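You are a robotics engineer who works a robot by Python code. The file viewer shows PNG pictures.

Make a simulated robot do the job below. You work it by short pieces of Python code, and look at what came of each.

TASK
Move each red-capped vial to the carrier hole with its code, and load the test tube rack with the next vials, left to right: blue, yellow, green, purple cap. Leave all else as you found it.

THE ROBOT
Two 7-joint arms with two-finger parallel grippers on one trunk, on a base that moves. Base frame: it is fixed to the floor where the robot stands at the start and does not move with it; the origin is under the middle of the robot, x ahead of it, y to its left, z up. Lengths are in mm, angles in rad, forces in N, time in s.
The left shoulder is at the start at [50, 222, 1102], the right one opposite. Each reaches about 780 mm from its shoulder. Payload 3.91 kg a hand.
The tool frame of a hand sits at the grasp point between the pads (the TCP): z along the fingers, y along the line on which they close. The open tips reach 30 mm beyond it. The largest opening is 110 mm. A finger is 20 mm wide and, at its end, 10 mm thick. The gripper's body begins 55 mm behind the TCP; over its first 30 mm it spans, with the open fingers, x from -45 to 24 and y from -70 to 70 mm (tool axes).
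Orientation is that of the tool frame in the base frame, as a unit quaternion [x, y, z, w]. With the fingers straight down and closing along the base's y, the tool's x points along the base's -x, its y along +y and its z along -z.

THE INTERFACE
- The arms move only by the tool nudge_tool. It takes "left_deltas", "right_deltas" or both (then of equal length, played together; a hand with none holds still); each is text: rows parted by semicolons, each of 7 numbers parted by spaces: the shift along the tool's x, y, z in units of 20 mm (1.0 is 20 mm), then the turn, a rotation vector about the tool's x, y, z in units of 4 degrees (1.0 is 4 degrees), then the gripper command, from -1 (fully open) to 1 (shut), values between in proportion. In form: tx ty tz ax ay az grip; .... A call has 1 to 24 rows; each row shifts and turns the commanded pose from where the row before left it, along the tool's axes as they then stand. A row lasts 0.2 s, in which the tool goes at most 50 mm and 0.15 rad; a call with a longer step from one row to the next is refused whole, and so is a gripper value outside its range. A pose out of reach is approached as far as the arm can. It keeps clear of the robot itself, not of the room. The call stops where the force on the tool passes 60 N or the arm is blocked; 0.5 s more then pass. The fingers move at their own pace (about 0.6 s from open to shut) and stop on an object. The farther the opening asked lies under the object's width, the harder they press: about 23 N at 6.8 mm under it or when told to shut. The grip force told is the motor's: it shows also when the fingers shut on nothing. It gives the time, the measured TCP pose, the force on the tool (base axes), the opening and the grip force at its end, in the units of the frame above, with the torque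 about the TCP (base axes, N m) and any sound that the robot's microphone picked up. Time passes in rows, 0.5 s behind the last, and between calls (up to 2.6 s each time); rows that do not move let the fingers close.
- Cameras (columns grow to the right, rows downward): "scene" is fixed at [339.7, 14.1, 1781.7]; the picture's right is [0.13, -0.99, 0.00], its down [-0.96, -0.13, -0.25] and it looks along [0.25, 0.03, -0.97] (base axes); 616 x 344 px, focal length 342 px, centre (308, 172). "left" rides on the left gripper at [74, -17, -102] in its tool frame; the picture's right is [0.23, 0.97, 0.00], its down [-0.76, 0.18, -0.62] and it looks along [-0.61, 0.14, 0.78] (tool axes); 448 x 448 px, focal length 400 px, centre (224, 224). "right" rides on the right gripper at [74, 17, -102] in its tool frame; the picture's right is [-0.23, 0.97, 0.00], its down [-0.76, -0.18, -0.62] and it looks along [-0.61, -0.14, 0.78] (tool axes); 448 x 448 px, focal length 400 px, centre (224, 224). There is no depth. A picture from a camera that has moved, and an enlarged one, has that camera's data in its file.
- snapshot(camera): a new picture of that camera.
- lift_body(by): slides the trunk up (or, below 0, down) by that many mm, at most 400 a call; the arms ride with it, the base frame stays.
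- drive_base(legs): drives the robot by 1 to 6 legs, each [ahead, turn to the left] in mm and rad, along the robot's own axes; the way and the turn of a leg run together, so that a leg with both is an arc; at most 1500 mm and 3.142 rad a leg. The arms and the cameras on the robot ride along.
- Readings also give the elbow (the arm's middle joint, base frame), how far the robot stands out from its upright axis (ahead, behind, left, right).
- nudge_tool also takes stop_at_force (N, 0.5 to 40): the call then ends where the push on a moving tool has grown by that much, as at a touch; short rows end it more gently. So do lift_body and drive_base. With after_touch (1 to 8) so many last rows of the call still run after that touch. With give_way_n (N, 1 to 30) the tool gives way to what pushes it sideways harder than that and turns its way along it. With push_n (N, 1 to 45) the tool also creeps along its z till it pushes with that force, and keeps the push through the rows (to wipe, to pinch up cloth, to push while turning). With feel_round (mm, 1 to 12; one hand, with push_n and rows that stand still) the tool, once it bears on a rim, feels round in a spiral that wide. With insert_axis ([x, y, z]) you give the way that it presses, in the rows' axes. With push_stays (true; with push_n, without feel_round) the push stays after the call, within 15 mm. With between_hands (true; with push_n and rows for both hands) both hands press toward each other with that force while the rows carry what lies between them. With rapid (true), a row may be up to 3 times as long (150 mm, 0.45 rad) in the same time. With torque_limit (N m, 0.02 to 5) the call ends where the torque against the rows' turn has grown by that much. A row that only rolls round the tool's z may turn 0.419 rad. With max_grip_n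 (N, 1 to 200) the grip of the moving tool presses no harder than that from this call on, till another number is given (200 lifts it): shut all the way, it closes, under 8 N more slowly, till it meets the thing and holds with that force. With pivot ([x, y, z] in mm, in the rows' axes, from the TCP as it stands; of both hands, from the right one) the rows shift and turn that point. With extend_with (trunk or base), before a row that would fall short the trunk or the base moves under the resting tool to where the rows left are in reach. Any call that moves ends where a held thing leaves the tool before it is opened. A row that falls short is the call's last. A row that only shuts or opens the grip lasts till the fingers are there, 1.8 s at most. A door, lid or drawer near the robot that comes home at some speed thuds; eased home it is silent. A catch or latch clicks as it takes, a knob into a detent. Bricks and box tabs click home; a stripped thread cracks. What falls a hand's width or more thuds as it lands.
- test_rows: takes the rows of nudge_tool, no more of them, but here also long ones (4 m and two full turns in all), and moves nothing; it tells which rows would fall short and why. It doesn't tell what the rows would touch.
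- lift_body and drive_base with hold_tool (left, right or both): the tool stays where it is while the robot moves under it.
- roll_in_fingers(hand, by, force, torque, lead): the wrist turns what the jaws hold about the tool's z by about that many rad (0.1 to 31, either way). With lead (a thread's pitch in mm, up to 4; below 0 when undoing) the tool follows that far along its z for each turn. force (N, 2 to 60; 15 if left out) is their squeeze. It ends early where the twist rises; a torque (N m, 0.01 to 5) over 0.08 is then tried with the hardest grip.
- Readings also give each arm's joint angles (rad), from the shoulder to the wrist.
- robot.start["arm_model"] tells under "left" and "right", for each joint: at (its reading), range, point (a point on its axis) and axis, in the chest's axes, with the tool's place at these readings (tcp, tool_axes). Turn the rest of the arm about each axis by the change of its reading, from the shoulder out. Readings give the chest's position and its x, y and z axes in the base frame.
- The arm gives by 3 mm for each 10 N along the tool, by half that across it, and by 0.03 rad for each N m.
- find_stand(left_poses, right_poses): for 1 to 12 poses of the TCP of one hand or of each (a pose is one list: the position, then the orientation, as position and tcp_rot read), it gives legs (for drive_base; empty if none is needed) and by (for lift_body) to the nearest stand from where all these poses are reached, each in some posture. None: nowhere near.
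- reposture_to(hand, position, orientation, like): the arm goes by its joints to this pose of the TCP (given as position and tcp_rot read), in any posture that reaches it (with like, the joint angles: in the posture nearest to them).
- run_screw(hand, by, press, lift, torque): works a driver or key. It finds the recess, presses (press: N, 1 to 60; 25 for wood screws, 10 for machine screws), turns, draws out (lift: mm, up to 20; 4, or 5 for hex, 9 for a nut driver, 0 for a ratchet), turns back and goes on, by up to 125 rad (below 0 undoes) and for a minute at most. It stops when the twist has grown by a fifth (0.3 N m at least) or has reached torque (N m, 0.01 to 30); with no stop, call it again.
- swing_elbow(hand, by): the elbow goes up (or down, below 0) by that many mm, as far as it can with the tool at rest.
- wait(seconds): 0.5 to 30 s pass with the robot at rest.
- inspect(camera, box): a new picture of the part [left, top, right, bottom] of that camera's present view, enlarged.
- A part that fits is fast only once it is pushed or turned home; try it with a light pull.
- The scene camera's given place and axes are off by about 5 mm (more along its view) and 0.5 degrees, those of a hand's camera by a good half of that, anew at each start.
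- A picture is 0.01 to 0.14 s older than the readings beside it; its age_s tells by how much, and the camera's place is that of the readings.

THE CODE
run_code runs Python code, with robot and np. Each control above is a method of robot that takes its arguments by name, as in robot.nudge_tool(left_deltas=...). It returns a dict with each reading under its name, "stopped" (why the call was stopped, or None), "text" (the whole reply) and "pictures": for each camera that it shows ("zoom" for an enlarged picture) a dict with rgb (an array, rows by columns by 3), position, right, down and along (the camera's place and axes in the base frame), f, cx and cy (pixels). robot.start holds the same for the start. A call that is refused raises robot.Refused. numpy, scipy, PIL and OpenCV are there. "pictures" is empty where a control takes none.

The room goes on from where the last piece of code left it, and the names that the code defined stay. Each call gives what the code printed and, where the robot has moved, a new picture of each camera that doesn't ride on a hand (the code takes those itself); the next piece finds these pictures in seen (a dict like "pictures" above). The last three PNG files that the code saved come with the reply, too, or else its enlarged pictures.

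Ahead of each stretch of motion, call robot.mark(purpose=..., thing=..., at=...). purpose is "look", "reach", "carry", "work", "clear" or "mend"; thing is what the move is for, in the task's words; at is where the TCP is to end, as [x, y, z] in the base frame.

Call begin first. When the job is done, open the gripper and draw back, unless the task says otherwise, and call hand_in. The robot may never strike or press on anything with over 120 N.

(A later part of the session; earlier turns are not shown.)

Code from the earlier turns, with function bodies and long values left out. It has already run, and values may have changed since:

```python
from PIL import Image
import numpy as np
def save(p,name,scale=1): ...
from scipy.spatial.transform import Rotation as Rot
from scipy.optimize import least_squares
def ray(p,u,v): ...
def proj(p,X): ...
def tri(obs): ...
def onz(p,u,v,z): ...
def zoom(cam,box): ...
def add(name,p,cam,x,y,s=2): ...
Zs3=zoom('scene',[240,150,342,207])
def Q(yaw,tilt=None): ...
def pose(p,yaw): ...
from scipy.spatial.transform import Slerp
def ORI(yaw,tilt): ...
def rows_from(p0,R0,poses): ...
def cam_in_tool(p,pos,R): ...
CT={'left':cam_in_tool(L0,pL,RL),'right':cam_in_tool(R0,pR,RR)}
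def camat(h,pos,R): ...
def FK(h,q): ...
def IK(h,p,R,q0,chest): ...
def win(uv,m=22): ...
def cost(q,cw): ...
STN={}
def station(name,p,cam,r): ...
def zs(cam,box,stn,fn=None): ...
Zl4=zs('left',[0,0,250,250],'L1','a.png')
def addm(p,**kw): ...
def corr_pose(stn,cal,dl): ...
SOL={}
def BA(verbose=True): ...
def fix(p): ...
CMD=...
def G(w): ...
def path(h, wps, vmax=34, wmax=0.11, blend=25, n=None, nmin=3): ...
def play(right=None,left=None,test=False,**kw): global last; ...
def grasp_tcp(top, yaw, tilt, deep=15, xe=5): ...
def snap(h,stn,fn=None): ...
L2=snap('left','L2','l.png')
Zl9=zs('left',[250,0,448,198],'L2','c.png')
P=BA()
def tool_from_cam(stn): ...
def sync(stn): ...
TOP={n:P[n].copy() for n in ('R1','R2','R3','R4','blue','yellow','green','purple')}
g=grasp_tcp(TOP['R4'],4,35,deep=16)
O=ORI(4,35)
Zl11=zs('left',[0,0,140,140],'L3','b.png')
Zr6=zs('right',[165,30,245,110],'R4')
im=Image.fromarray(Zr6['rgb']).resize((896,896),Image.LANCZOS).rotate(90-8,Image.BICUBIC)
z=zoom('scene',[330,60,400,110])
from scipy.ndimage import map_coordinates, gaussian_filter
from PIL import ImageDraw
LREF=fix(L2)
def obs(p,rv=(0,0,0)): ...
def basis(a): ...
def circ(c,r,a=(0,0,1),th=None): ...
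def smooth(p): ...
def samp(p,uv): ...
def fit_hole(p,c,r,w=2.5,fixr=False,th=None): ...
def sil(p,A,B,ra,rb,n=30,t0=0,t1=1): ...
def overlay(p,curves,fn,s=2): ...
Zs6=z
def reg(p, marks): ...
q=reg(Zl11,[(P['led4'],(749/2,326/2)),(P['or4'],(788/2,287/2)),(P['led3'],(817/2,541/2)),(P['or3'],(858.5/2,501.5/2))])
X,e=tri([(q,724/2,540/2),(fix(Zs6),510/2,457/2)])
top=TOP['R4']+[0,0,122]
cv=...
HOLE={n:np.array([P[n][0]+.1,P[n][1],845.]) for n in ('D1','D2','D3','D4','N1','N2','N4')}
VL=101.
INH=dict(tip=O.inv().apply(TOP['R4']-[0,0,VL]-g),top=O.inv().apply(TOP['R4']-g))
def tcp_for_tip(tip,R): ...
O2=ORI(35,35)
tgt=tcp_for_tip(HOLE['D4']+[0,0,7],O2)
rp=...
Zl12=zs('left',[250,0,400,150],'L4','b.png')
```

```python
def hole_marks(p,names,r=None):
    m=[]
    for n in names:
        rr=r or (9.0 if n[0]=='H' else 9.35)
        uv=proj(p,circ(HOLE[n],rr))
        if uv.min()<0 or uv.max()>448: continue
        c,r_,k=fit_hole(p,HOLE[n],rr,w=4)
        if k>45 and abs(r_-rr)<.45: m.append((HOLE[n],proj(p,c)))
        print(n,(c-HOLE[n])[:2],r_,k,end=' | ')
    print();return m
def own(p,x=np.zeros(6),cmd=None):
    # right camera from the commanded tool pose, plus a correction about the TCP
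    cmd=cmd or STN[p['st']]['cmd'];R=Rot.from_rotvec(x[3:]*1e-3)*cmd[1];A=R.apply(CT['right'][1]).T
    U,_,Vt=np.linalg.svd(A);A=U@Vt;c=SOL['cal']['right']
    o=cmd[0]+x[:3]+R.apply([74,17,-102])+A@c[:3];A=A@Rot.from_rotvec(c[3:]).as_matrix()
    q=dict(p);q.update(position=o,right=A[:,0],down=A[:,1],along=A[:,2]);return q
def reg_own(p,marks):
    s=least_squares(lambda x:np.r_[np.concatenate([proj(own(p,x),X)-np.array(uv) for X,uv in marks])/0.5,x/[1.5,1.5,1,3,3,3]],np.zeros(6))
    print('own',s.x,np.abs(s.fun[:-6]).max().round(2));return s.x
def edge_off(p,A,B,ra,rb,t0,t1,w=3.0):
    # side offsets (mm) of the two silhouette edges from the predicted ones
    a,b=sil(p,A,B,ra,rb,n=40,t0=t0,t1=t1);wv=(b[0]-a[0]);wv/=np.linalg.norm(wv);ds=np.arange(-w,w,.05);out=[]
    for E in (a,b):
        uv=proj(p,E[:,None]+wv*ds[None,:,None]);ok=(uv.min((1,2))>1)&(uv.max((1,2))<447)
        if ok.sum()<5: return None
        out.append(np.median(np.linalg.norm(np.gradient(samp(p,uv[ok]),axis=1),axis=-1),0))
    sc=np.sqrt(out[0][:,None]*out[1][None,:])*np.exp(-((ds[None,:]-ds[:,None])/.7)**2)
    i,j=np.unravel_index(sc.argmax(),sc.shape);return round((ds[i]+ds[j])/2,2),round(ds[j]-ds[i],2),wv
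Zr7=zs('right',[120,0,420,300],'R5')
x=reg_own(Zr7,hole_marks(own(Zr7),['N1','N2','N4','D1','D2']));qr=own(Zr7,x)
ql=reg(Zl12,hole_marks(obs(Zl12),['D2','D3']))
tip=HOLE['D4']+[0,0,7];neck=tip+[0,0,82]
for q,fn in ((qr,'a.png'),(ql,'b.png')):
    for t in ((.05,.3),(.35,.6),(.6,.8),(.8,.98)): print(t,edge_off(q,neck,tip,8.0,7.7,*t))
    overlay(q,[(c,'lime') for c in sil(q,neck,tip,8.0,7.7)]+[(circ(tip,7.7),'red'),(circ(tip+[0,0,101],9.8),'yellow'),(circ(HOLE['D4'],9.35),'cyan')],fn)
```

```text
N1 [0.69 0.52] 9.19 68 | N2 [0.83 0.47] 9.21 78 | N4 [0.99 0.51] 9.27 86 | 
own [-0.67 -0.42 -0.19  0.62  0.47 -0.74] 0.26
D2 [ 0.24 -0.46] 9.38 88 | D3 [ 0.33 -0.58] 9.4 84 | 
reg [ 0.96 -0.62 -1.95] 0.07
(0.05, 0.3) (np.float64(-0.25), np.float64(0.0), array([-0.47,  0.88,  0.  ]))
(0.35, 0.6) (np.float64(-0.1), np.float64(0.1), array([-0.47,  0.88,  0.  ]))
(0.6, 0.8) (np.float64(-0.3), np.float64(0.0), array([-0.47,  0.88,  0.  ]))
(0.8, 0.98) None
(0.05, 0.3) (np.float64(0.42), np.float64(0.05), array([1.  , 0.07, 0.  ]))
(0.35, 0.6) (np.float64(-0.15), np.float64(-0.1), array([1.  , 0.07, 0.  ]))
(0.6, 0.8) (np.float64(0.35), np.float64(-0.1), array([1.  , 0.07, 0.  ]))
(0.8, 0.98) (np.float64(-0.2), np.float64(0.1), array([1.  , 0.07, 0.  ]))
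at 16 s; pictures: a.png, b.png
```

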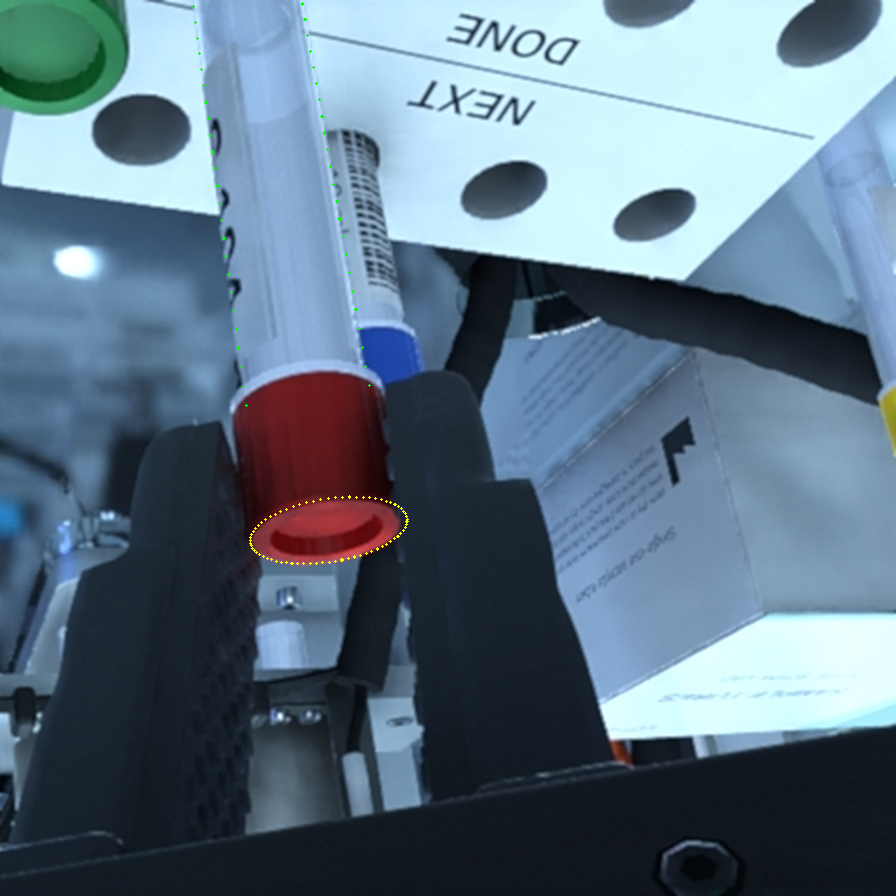

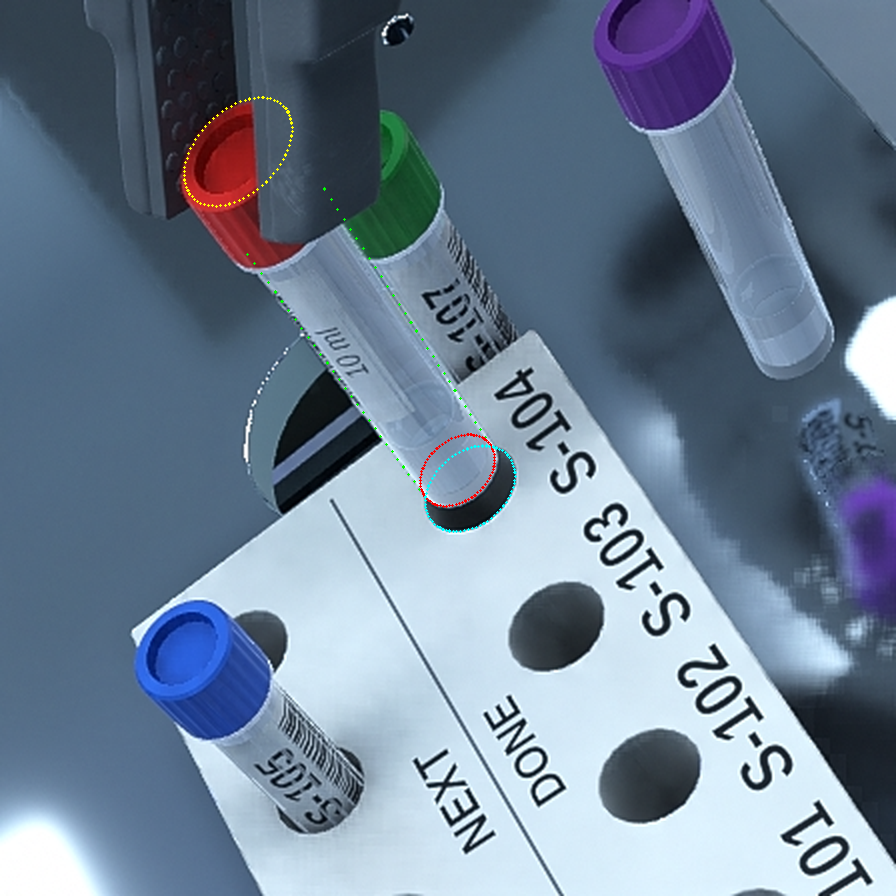

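```python
def lower(dz,dxy=(0,0),f=5):
    p0,R,_=CMD['right'];n=int(np.ceil(dz/4.9));d=np.r_[dxy,0]
    return play(right=[(p0+d*min(1,(i+1)/1)-[0,0,dz*(i+1)/n],R,1.) for i in range(n)],stop_at_force=f)
r=lower(46.0)
snap('left','L5');z=zs('left',[250,0,400,150],'L5','b.png')
```

```text
right cmd [549.8   32.78 921.31] meas-cmd [-0.2   0.52  0.59] fk-cmd [-1.75  0.45  0.11] rot [-0.13  0.1  -0.27] F [0.4, 0.1, -0.5] gap 19.5 23.5 chest [147.4, -0.3, 1101.4]
t 18.5 stopped None ["right joints allow a turn about the tool's z of: [5.76, -2.443]"]
at 19 s; pictures: scene, b.png
```

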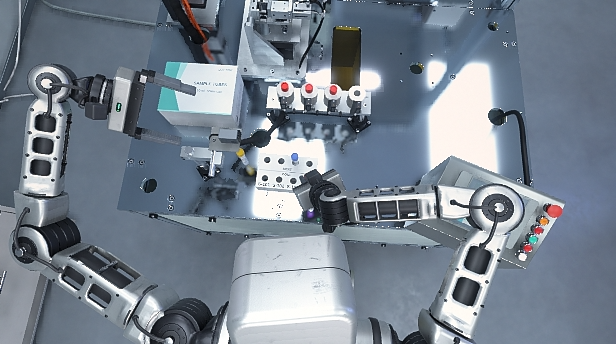

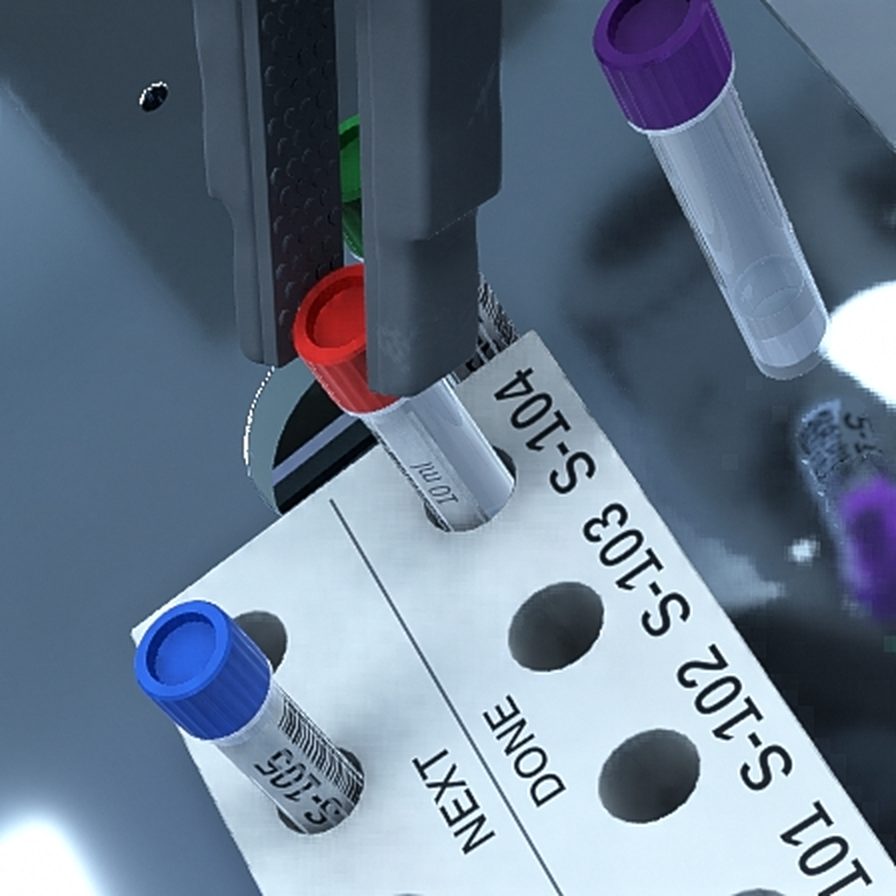

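```python
def release(thing,w=29):
    p0,R,_=CMD['right']
    robot.mark(purpose='clear',thing=thing,at=p0.tolist())
    r=play(right=[(p0,R,G(w))])
    assert r['right_finger_gap']>w-4
def set_inh(top,g,O):
    INH.update(tip=O.inv().apply(top-[0,0,VL]-g),top=O.inv().apply(top-g))
def to_red(n,yaw):
    global g,O
    p0,R,_=CMD['right'];O=ORI(yaw,35);g=grasp_tcp(TOP[n],yaw,35,deep=14.8)
    robot.mark(purpose='reach',thing='red-capped vial in rack holder '+n[1],at=g.tolist())
    rp=path('right',[(p0+[0,0,55],R,G(29)),(g+[-85,0,52],O,G(36)),(g+[-3,0,44],O,G(36)),(g+[0,0,14],O,G(36))],blend=18)
    rp+=[(g+[0,0,5],O,G(34)),(g,O,G(32))]
    return play(right=rp)
release('red-capped vial S-104')
r=to_red('R3',10)
snap('right','R6');Zr8=zs('right',[120,0,420,300],'R6');snap('left','L6','l.png');z=zs('left',[60,40,190,170],'L6','b.png')
overlay(own(Zr8),[(circ(TOP['R3'],9.6),'yellow'),(P['led3'],'lime'),(P['or3'],'lime')],'a.png')
```

```text
right cmd [549.8   32.78 921.31] meas-cmd [0.2  0.62 0.79] fk-cmd [-1.29  0.52  0.62] rot [-0.27  0.17 -0.29] F [-0.5, 0.2, 0.2] gap 29.2 0.1 chest [147.4, -0.3, 1101.4]
t 19.1 stopped None ["right joints allow a turn about the tool's z of: [5.76, -2.443]"]
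right cmd [ 766.87    1.08 1002.09] meas-cmd [ 0.13 -0.48  1.41] fk-cmd [-1.34 -0.91  1.01] rot [-0.15 -0.17  0.05] F [-0.1, 0.6, 0.8] gap 32.1 0.1 chest [147.4, -0.3, 1101.5]
t 22.2 stopped None ["right joints allow a turn about the tool's z of: [5.585, -0.698]"]
at 22 s; pictures: scene, l.png, b.png, a.png
```

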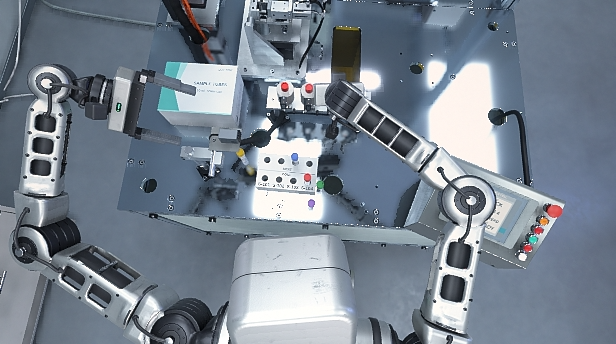

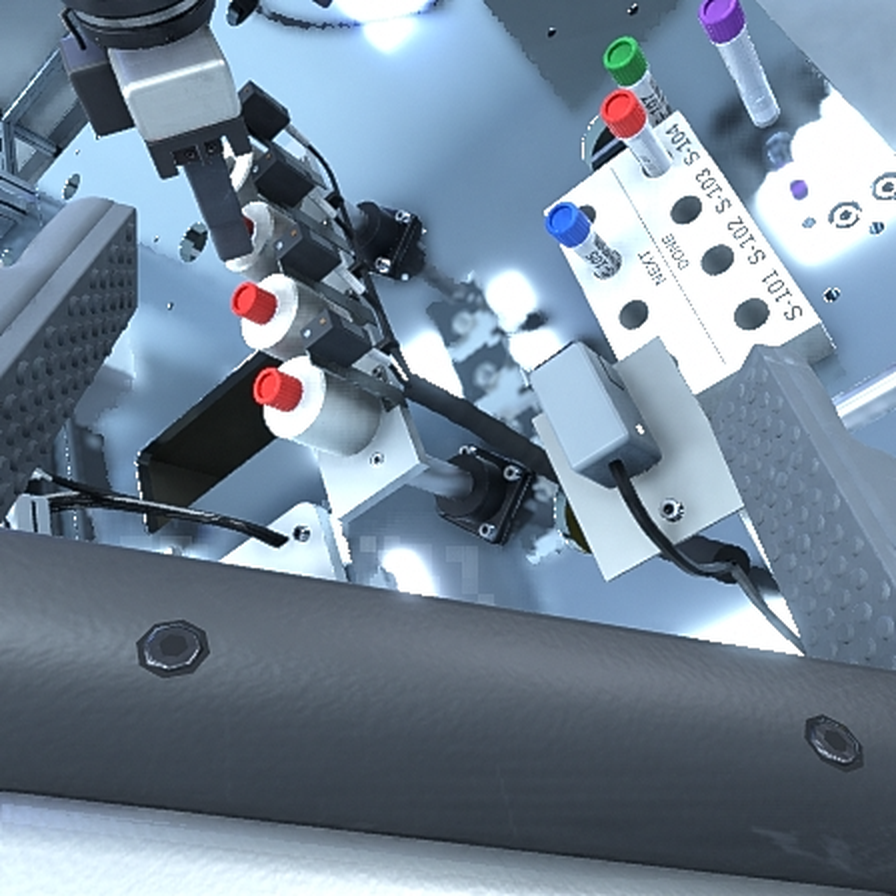

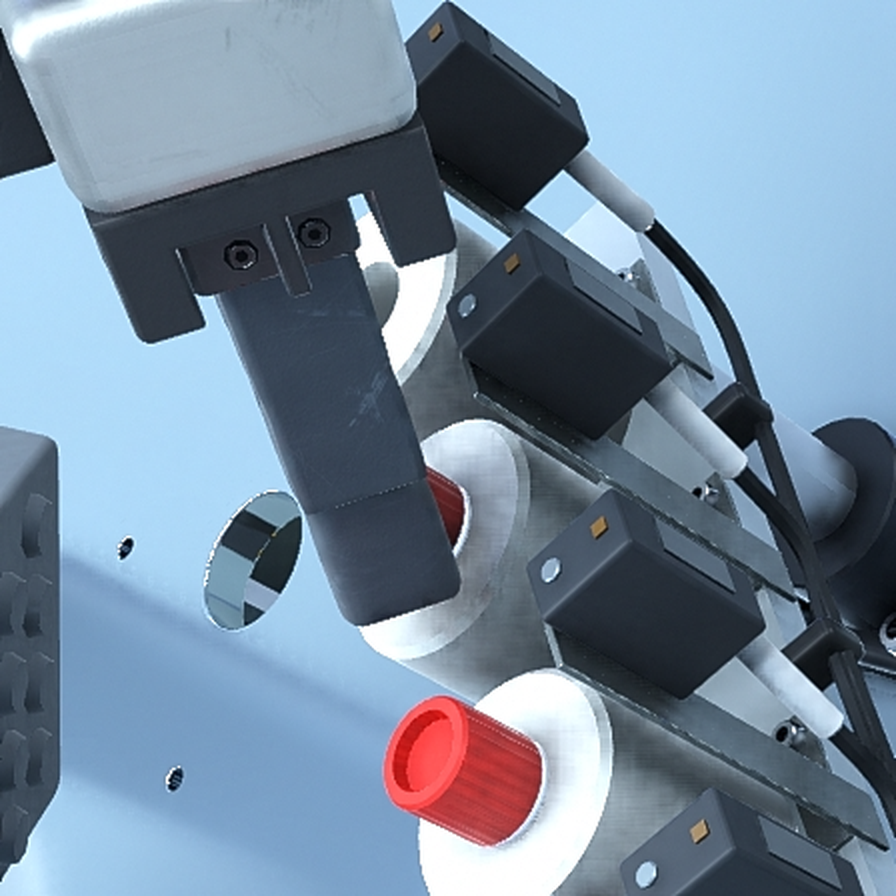

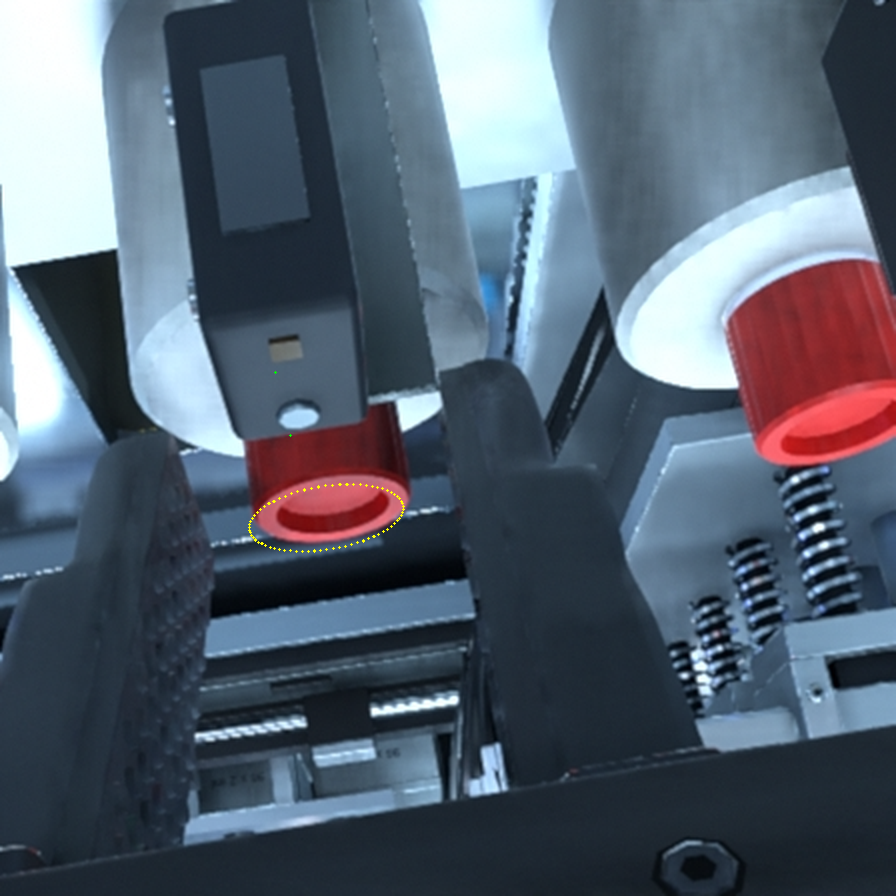

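```python
def grip():
    p0,R,_=CMD['right'];r=play(right=[(p0,R,1.)])
    assert 17<r['right_finger_gap']<21.5 and r['right_grasp_force']>15
    return r
def take_red(n,way,yaw):
    grip();set_inh(TOP[n],g,O);O2=ORI(yaw,35);w=tcp_for_tip(way,O2);t=TOP[n]
    robot.mark(purpose='carry',thing='red-capped vial from rack holder '+n[1]+' to the carrier',at=w.tolist())
    Om=Slerp([0,1],Rot.concatenate([O,O2]))(.5)
    return play(right=path('right',[(g+[0,0,122],O,1.),(tcp_for_tip([t[0]-85,(t[1]+way[1])/2,1014],Om),Om,1.),(w,O2,1.)],blend=14,vmax=30))
def box_around(p,pts,pad=8,minw=75):
    uv=proj(p,np.array(pts));c=(uv.max(0)+uv.min(0))/2;w=max((uv.max(0)-uv.min(0)).max()+2*pad,minw)
    c=np.clip(c,w/2,448-w/2);return [c[0]-w/2,c[1]-w/2,c[0]+w/2,c[1]+w/2]
NS=[10]
def look_label():
    NS[0]+=1;k=str(NS[0]);pr=snap('right','R'+k);pl=snap('left','L'+k)
    top=CMD['right'][0]+CMD['right'][1].apply(INH['top'])
    a=zs('right',[145,0,285,140],'R'+k);b=zs('left',box_around(obs(pl),[top-[0,0,15],top-[0,0,90]]),'L'+k)
    im=Image.new('RGB',(1344,672))
    im.paste(Image.fromarray(a['rgb']).resize((672,672),Image.LANCZOS).rotate(90),(0,0));im.paste(Image.fromarray(b['rgb']).resize((672,672),Image.LANCZOS).rotate(-125,Image.BICUBIC),(672,0));im.save('a.png')
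    save(zoom('scene',[430,165,570,265]),'c.png');return a,b
r=take_red('R3',[620,90,945],22)
la,lb=look_label()
```

```text
right cmd [ 766.87    1.08 1002.09] meas-cmd [0.03 0.02 1.41] fk-cmd [-1.55 -0.39  0.95] rot [-0.08 -0.06  0.2 ] F [-0.1, 0.2, 0.2] gap 19.1 23.4 chest [147.4, -0.3, 1101.5]
t 22.8 stopped None ["right joints allow a turn about the tool's z of: [5.585, -0.698]"]
right cmd [ 607.84   85.09 1061.51] meas-cmd [-0.84  0.51  0.09] fk-cmd [-0.03  2.09  0.47] rot [-0.45 -0.04 -0.27] F [0.3, -0.4, -0.4] gap 19.1 23.1 chest [148.6, 0.7, 1102.5]
t 25.9 stopped None ["right joints allow a turn about the tool's z of: [5.236, -1.047]"]
at 26 s; pictures: scene, a.png, c.png
```

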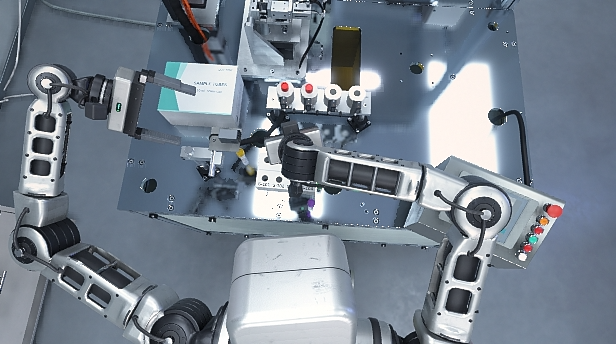

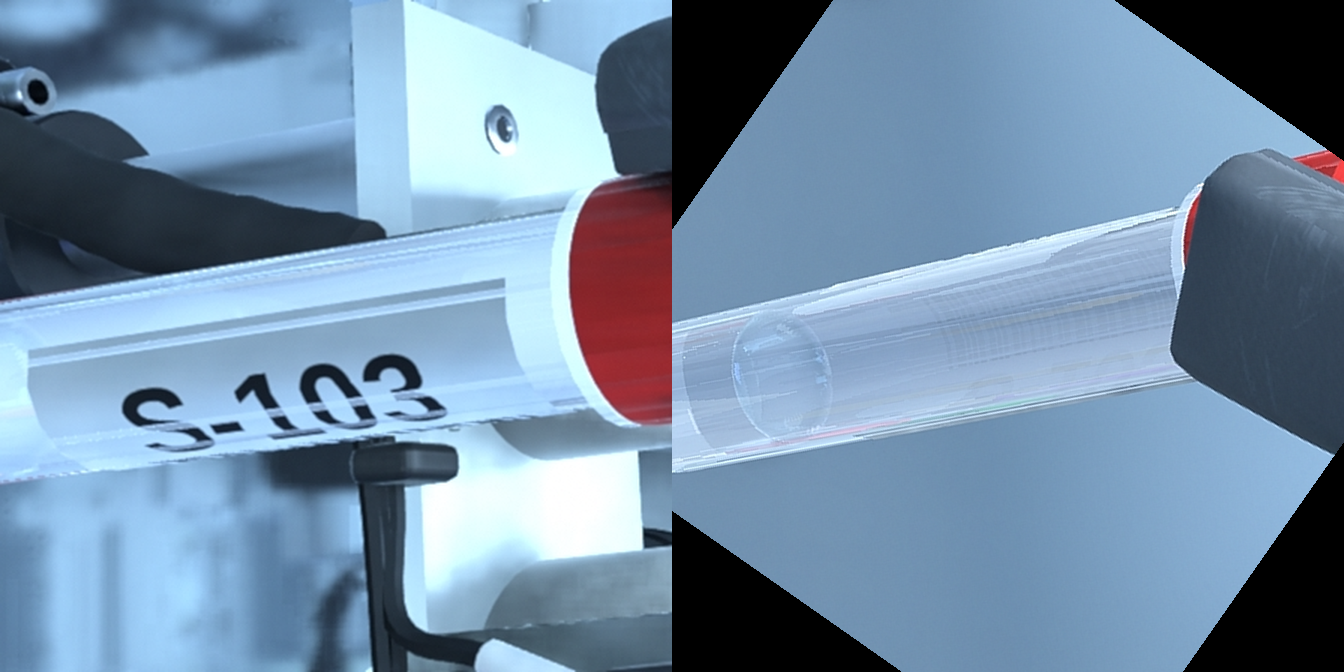

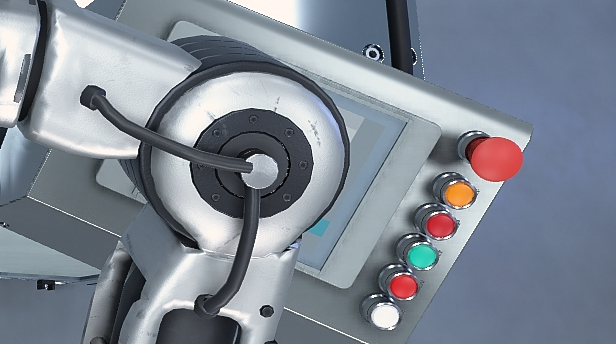

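```python
def hover_D(n,yaw,code):
    O2=ORI(yaw,35);tgt=tcp_for_tip(HOLE[n]+[0,0,7],O2)
    robot.mark(purpose='carry',thing='red-capped vial %s to its carrier hole'%code,at=(tgt-[0,0,46]).tolist())
    return play(right=path('right',[(tcp_for_tip(HOLE[n]+[4,0,82],O2),O2,1.),(tgt,O2,1.)],blend=20,vmax=28))
def check(n,own_names,obs_names,h=7,lbox=None):
    NS[0]+=1;k=str(NS[0]);pr=snap('right','R'+k);pl=snap('left','L'+k)
    tip=HOLE[n]+[0,0,h];neck=tip+[0,0,82]
    a=zs('right',[60,0,400,340],'R'+k)
    b=zs('left',lbox or box_around(obs(pl),[tip+[0,0,101]]+[HOLE[m] for m in obs_names+[n]],pad=14),'L'+k)
    m=hole_marks(own(a),own_names);x=reg_own(a,m) if m else np.zeros(6);qr=own(a,x)
    m=hole_marks(obs(b),obs_names);ql=reg(b,m) if m else obs(b)
    for q,fn in ((qr,'a.png'),(ql,'b.png')):
        e=[edge_off(q,neck,tip,8.0,7.7,*t) for t in ((.1,.3),(.3,.5),(.5,.65),(.65,.8),(.8,.98))]
        print([v and (float(v[0]),float(v[1])) for v in e],[v[2] for v in e if v][:1])
        overlay(q,[(c,'lime') for c in sil(q,neck,tip,8.0,7.7)]+[(circ(tip,7.7),'red'),(circ(tip+[0,0,101],9.7),'yellow'),(circ(HOLE[n],9.0 if n[0]=='H' else 9.35),'cyan')],fn)
    return qr,ql
r=hover_D('D3',10,'S-103')
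qr,ql=check('D3',['N1','N2','N4'],['D1','D2','N2'])
```

```text
right cmd [546.05  77.99 968.51] meas-cmd [-0.65  0.81 -1.11] fk-cmd [-1.3  -0.01  0.11] rot [-0.11  0.19 -0.17] F [0.1, -0.6, 0.1] gap 19.1 23.4 chest [147.8, -0.9, 1103.1]
t 27.7 stopped None ["right joints allow a turn about the tool's z of: [4.887, -1.745]"]
N1 [0.73 0.1 ] 9.25 70 | N2 [0.74 0.02] 9.25 84 | N4 [0.88 0.01] 9.32 42 | 
own [-0.39  0.05 -0.24 -0.08  0.33  0.06] 0.07
D1 [ 0.25 -0.43] 9.39 89 | D2 [ 0.24 -0.46] 9.39 89 | N2 [ 0.38 -0.29] 9.41 83 | 
reg [ 0.89 -0.59 -2.18] 0.18
[(-0.1, -0.2), (-0.53, -0.25), (-0.4, -0.1), (0.1, 0.1), None] [array([-0.05,  1.  ,  0.  ])]
[(-0.7, 0.1), (-0.7, 0.2), (-1.03, 0.05), (-1.03, 0.15), (-1.2, 0.1)] [array([1.  , 0.08, 0.  ])]
at 28 s; pictures: scene, a.png, b.png
```

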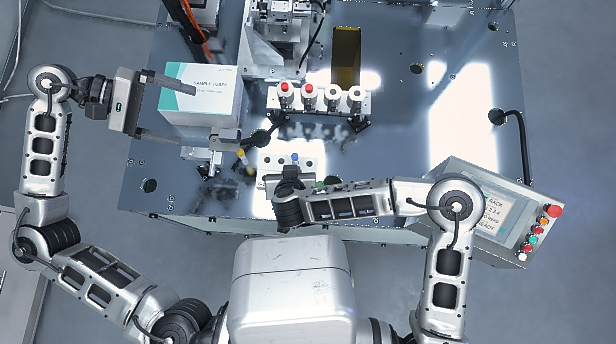

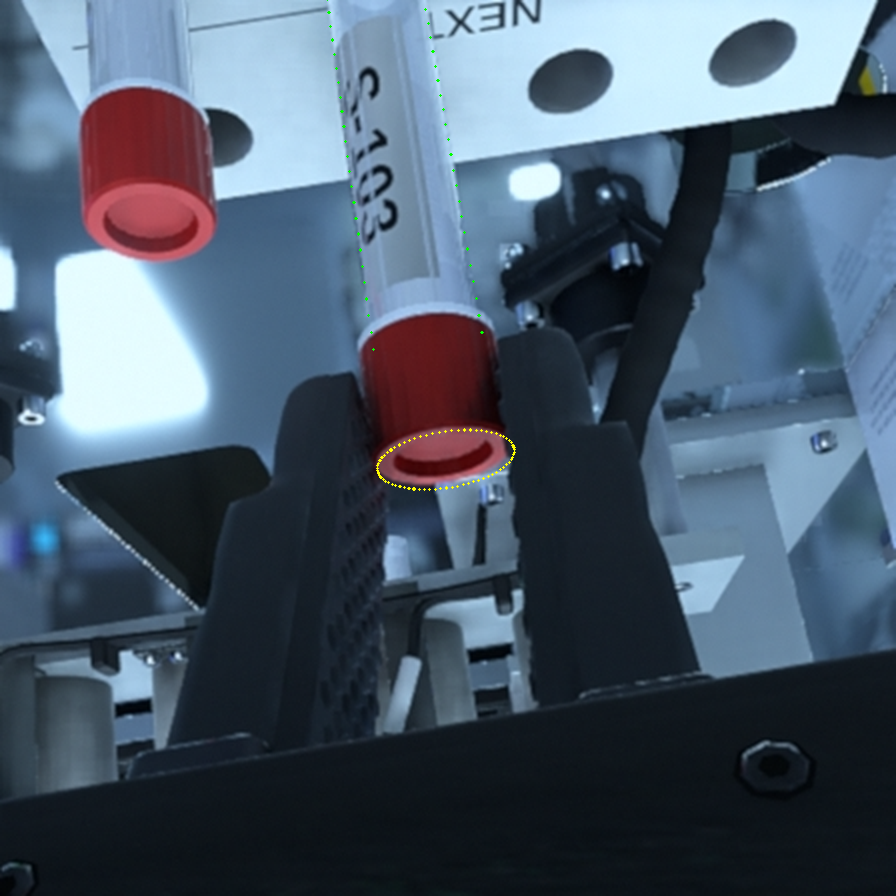

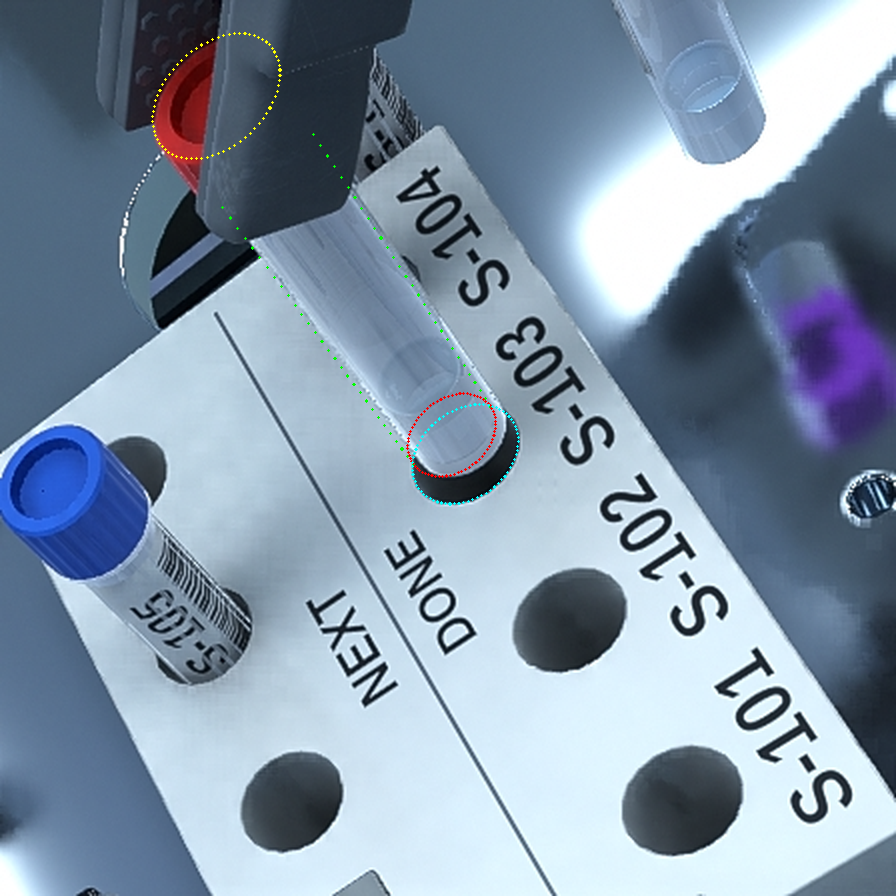

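```python
r=lower(45.6,(1.1,0.3))
if not r['stopped'] and np.linalg.norm(r['right_wrist_force'])<4:
    release('red-capped vial S-103',28)
    r=to_red('R2',18)
    snap('right','R7');Zr8=zs('right',[120,0,420,300],'R7');snap('left','L7','l.png')
    overlay(own(Zr8),[(circ(TOP['R2'],9.6),'yellow'),(P['led2'],'lime'),(P['or2'],'lime')],'a.png')
```

```text
right cmd [547.15  78.29 922.91] meas-cmd [-0.85  2.11  0.79] fk-cmd [-1.53  0.55  2.14] rot [-0.24  0.04 -0.09] F [0.2, -1.4, 1.1] gap 19.1 22.8 chest [147.8, -1.0, 1103.0]
t 30.0 stopped None ["right joints allow a turn about the tool's z of: [5.061, -1.92]"]
right cmd [547.15  78.29 922.91] meas-cmd [-0.95  2.21  0.79] fk-cmd [-1.17  0.68  2.39] rot [-0.24  0.04 -0.09] F [-0.1, 0.2, 0.2] gap 28.2 0.1 chest [147.8, -0.9, 1103.1]
t 30.6 stopped None ["right joints allow a turn about the tool's z of: [5.061, -1.92]"]
right cmd [ 763.12   61.73 1002.05] meas-cmd [-1.02 -0.23 -0.75] fk-cmd [-1.74 -0.36  1.65] rot [-0.32 -0.05 -0.12] F [-0.1, 0.1, 0.3] gap 32.1 0.1 chest [147.8, -0.9, 1103.1]
t 34.0 stopped None ["right joints allow a turn about the tool's z of: [5.411, -0.698]"]
at 34 s; pictures: scene, l.png, a.png
```

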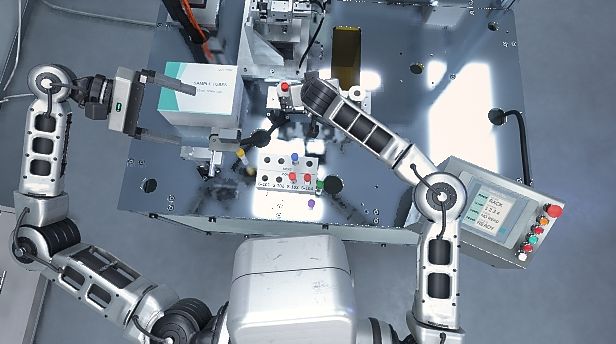

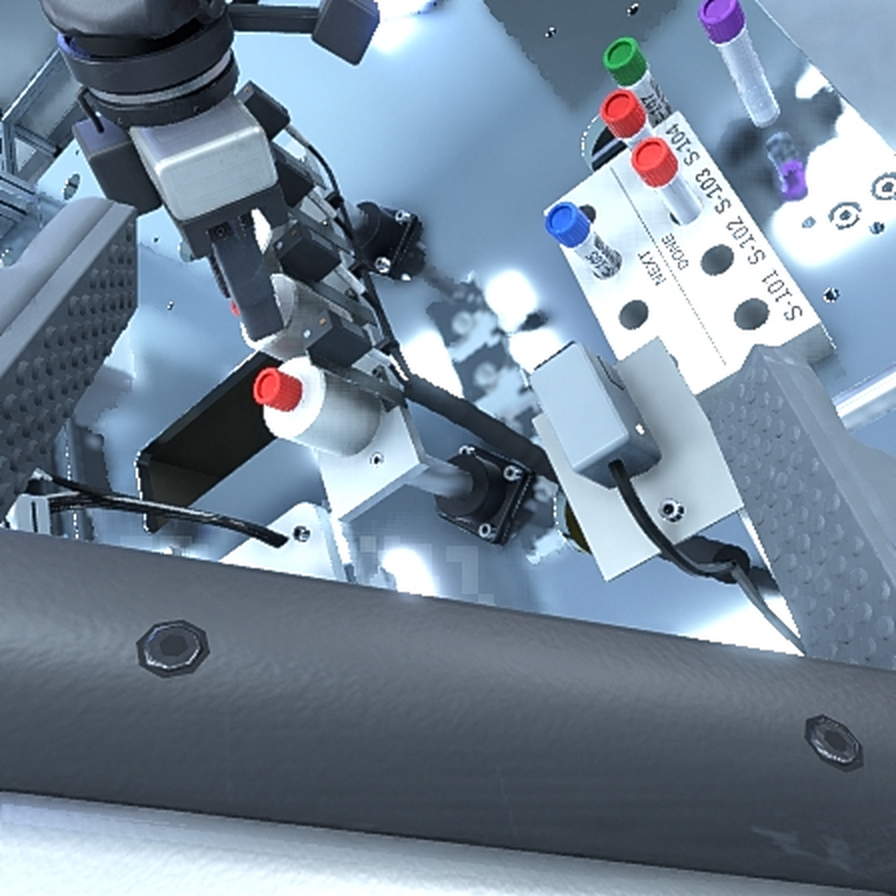

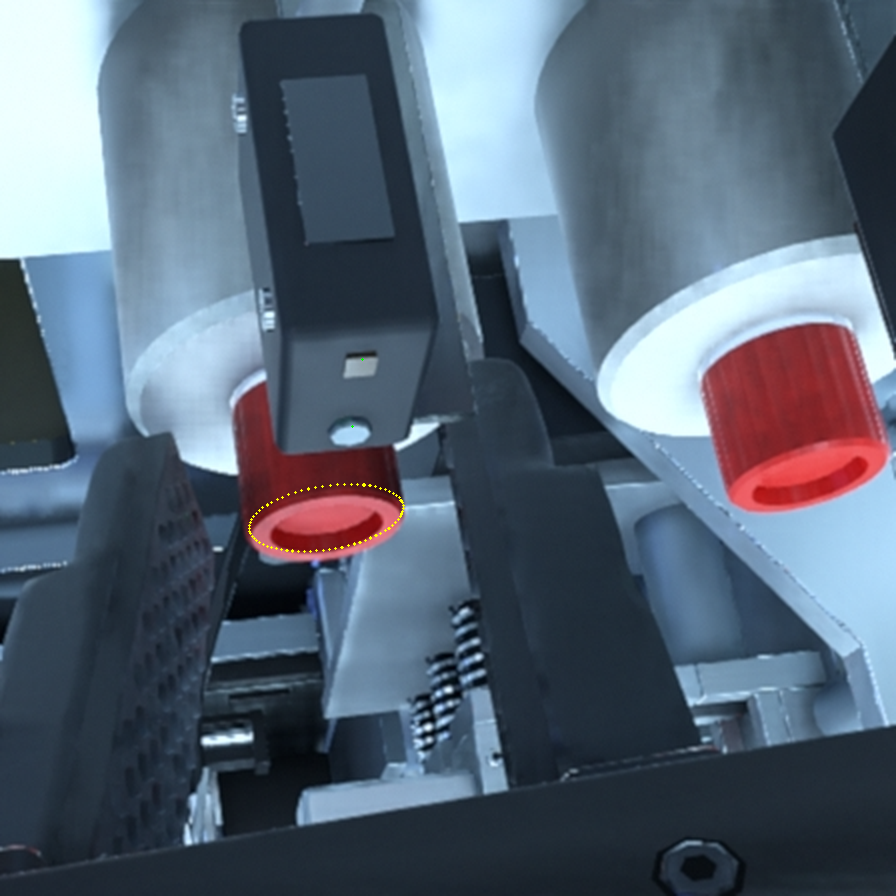

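```python
save(zoom('scene',[430,165,570,265]),'h.png')
r=take_red('R2',[620,118,945],20)
la,lb=look_label()
```

```text
right cmd [ 763.12   61.73 1002.05] meas-cmd [-1.02 -0.33 -0.65] fk-cmd [-1.74 -0.36  1.55] rot [-0.32 -0.05 -0.12] F [0.4, -0.5, -1.1] gap 18.9 23.1 chest [147.8, -0.9, 1103.0]
t 34.6 stopped None ["right joints allow a turn about the tool's z of: [5.411, -0.698]"]
right cmd [ 607.68  113.52 1061.51] meas-cmd [-1.08  2.58 -1.01] fk-cmd [-1.59  0.55 -0.18] rot [-0.45 -0.18 -0.1 ] F [0.2, 0.3, -0.3] gap 18.9 23.2 chest [147.8, -0.9, 1103.0]
t 37.6 stopped None ["right joints allow a turn about the tool's z of: [4.887, -1.047]"]
at 38 s; pictures: scene, h.png, a.png, c.png
```

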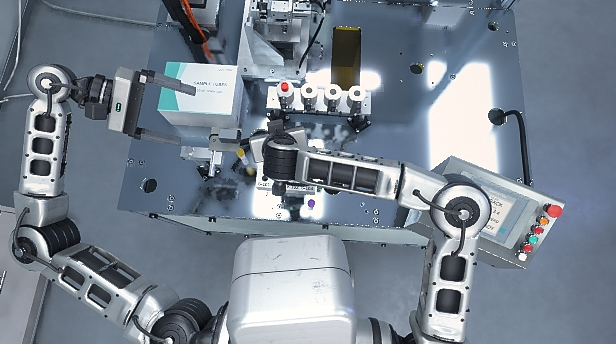

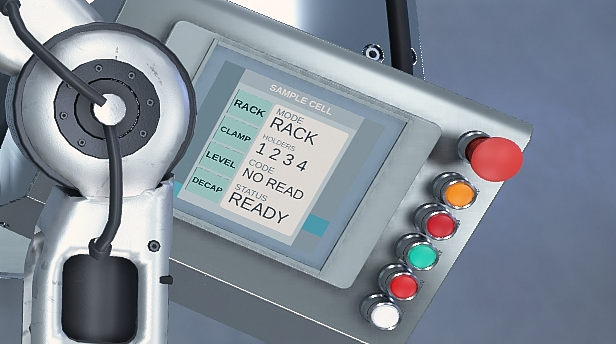

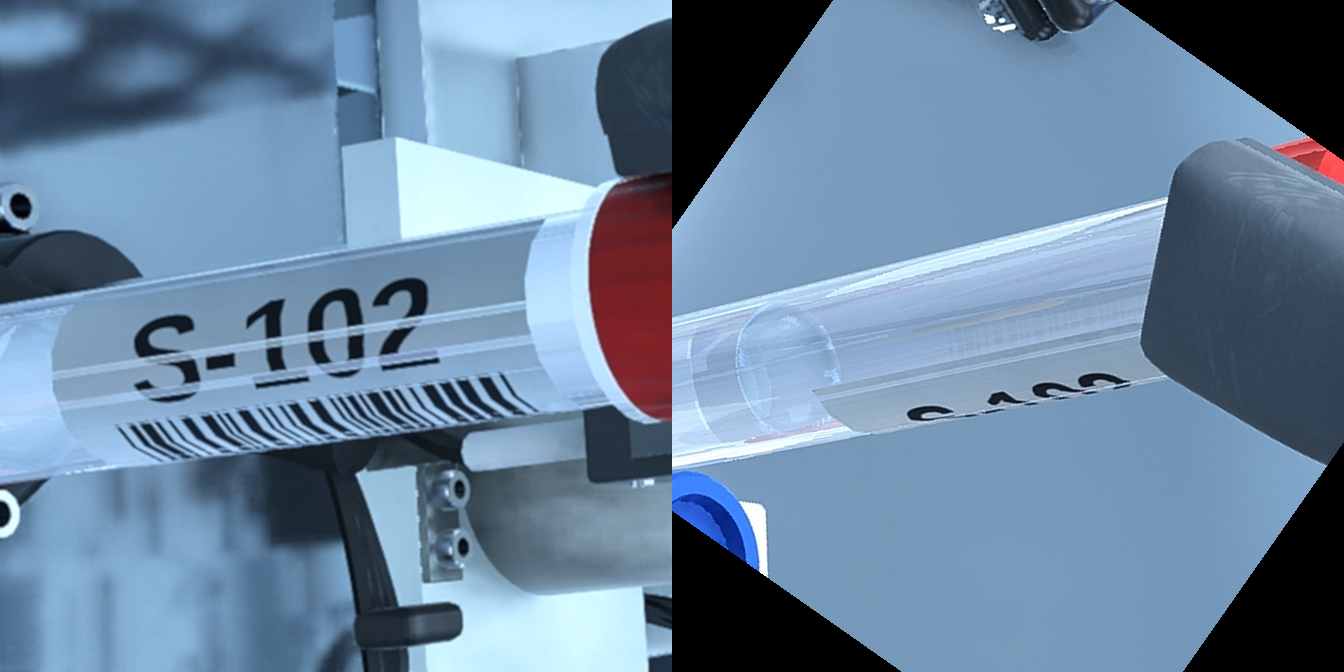

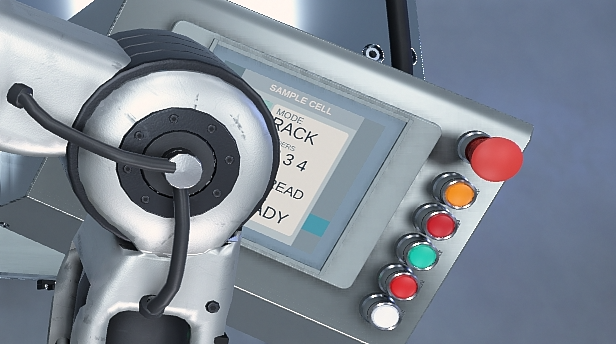

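```python
r=hover_D('D2',10,'S-102')
qr,ql=check('D2',['N1','N2','N4'],['D1','N2'])
```

```text
right cmd [544.47 117.96 968.51] meas-cmd [-0.67  1.74  1.39] fk-cmd [-1.35  0.44  1.05] rot [-0.07  0.2   0.08] F [0.0, -0.7, 0.3] gap 18.9 22.8 chest [147.8, -1.0, 1102.8]
t 39.5 stopped None ["right joints allow a turn about the tool's z of: [4.887, -1.571]"]
N1 [ 0.44 -1.47] 9.2 80 | N2 [-3.01 -1.91] 8.69 28 | 
own [-0.38  1.34 -0.02  0.65  0.2   0.42] 0.13
D1 [ 0.42 -0.68] 9.39 90 | N2 [ 0.56 -0.53] 9.42 88 | 
reg [ 1.41 -0.57 -3.01] 0.04
[(1.2, 0.0), (1.15, -0.1), (1.15, 0.0), (0.4, -0.2), None] [array([-0.05,  1.  ,  0.  ])]
[(-1.33, 0.05), (0.02, 0.15), (-0.0, 0.1), (0.05, 0.0), (-0.08, 0.05)] [array([1.  , 0.08, 0.  ])]
at 39 s; pictures: scene, a.png, b.png
```

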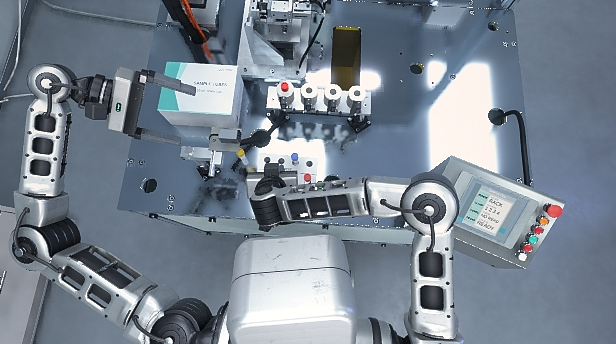

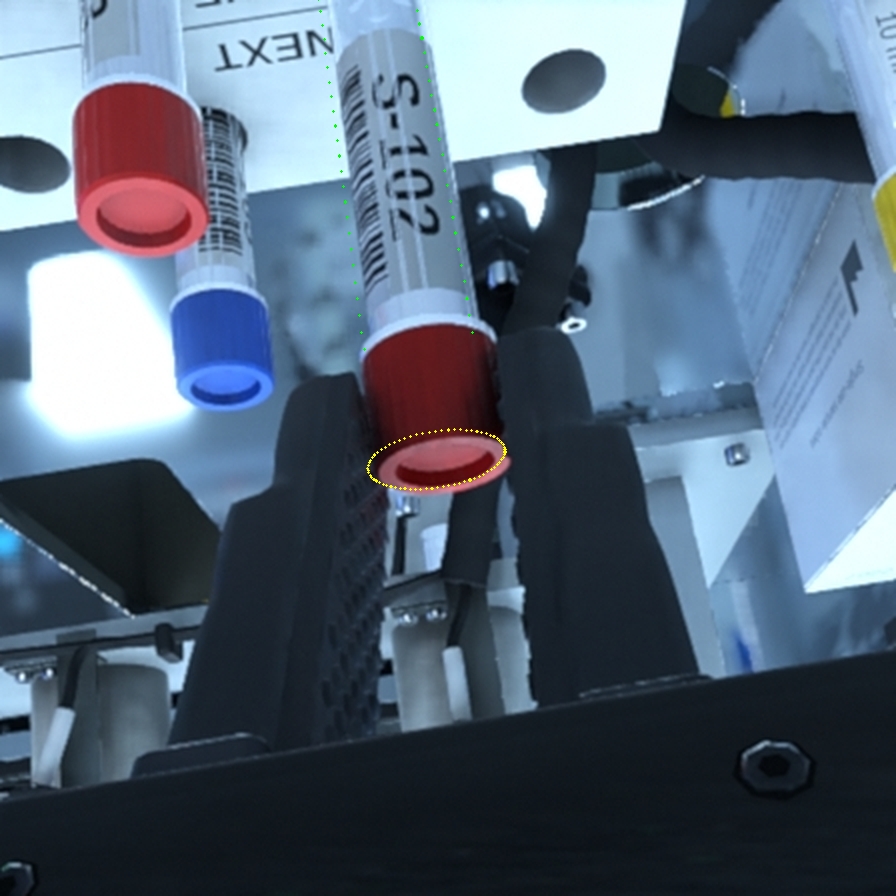

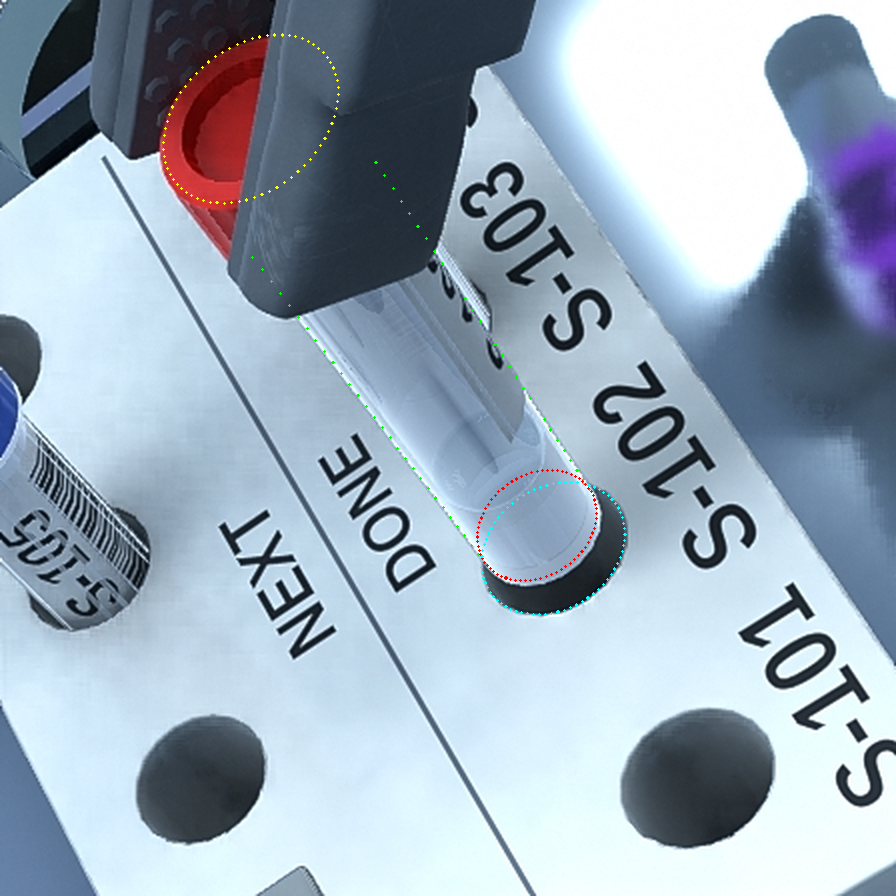

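```python
r=lower(46.3,(0.1,-1.0))
if not r['stopped'] and np.linalg.norm(r['right_wrist_force'])<4:
    release('red-capped vial S-102',28)
    Ot=ORI(24,35);gt=grasp_tcp(TOP['R1'],24,35,deep=14.8)
    t=robot.test_rows(right_deltas=rows_from(*CMD['right'][:2],[(gt+[0,0,50],Ot,0),(gt,Ot,0),(gt+[0,0,122],Ot,0)]))['text'];print(t)
    if 'every row' in t:
        r=to_red('R1',24)
        snap('right','R8');Zr8=zs('right',[120,0,420,300],'R8');snap('left','L8','l.png')
        overlay(own(Zr8),[(circ(TOP['R1'],9.6),'yellow'),(P['led1'],'lime'),(P['or1'],'lime')],'a.png')
```

```text
right cmd [544.57 116.96 922.21] meas-cmd [ 0.33  1.14 -0.71] fk-cmd [-0.91  0.31  0.75] rot [-0.07  0.2   0.08] F [-0.3, 0.1, 0.4] gap 18.9 23.4 chest [147.8, -0.9, 1102.8]
t 41.8 stopped None ["right joints allow a turn about the tool's z of: [4.887, -1.745]"]
right cmd [544.57 116.96 922.21] meas-cmd [ 0.23  1.24 -0.61] fk-cmd [-0.9   0.31  0.79] rot [-0.07  0.2   0.08] F [-0.1, -0.1, 0.3] gap 28.5 0.1 chest [147.8, -0.9, 1102.8]
t 42.4 stopped None ["right joints allow a turn about the tool's z of: [4.887, -1.745]"]
every row is in reach
right cmd [ 759.39  123.02 1002.08] meas-cmd [-2.69 -1.12 -0.28] fk-cmd [-2.99 -0.79 -0.32] rot [-0.32 -0.31 -0.14] F [-0.4, -0.7, -0.6] gap 31.0 0.0 chest [147.8, -0.9, 1102.8]
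t 45.8 stopped None ["right joints allow a turn about the tool's z of: [5.411, -0.524]"]
at 46 s; pictures: scene, l.png, a.png
```

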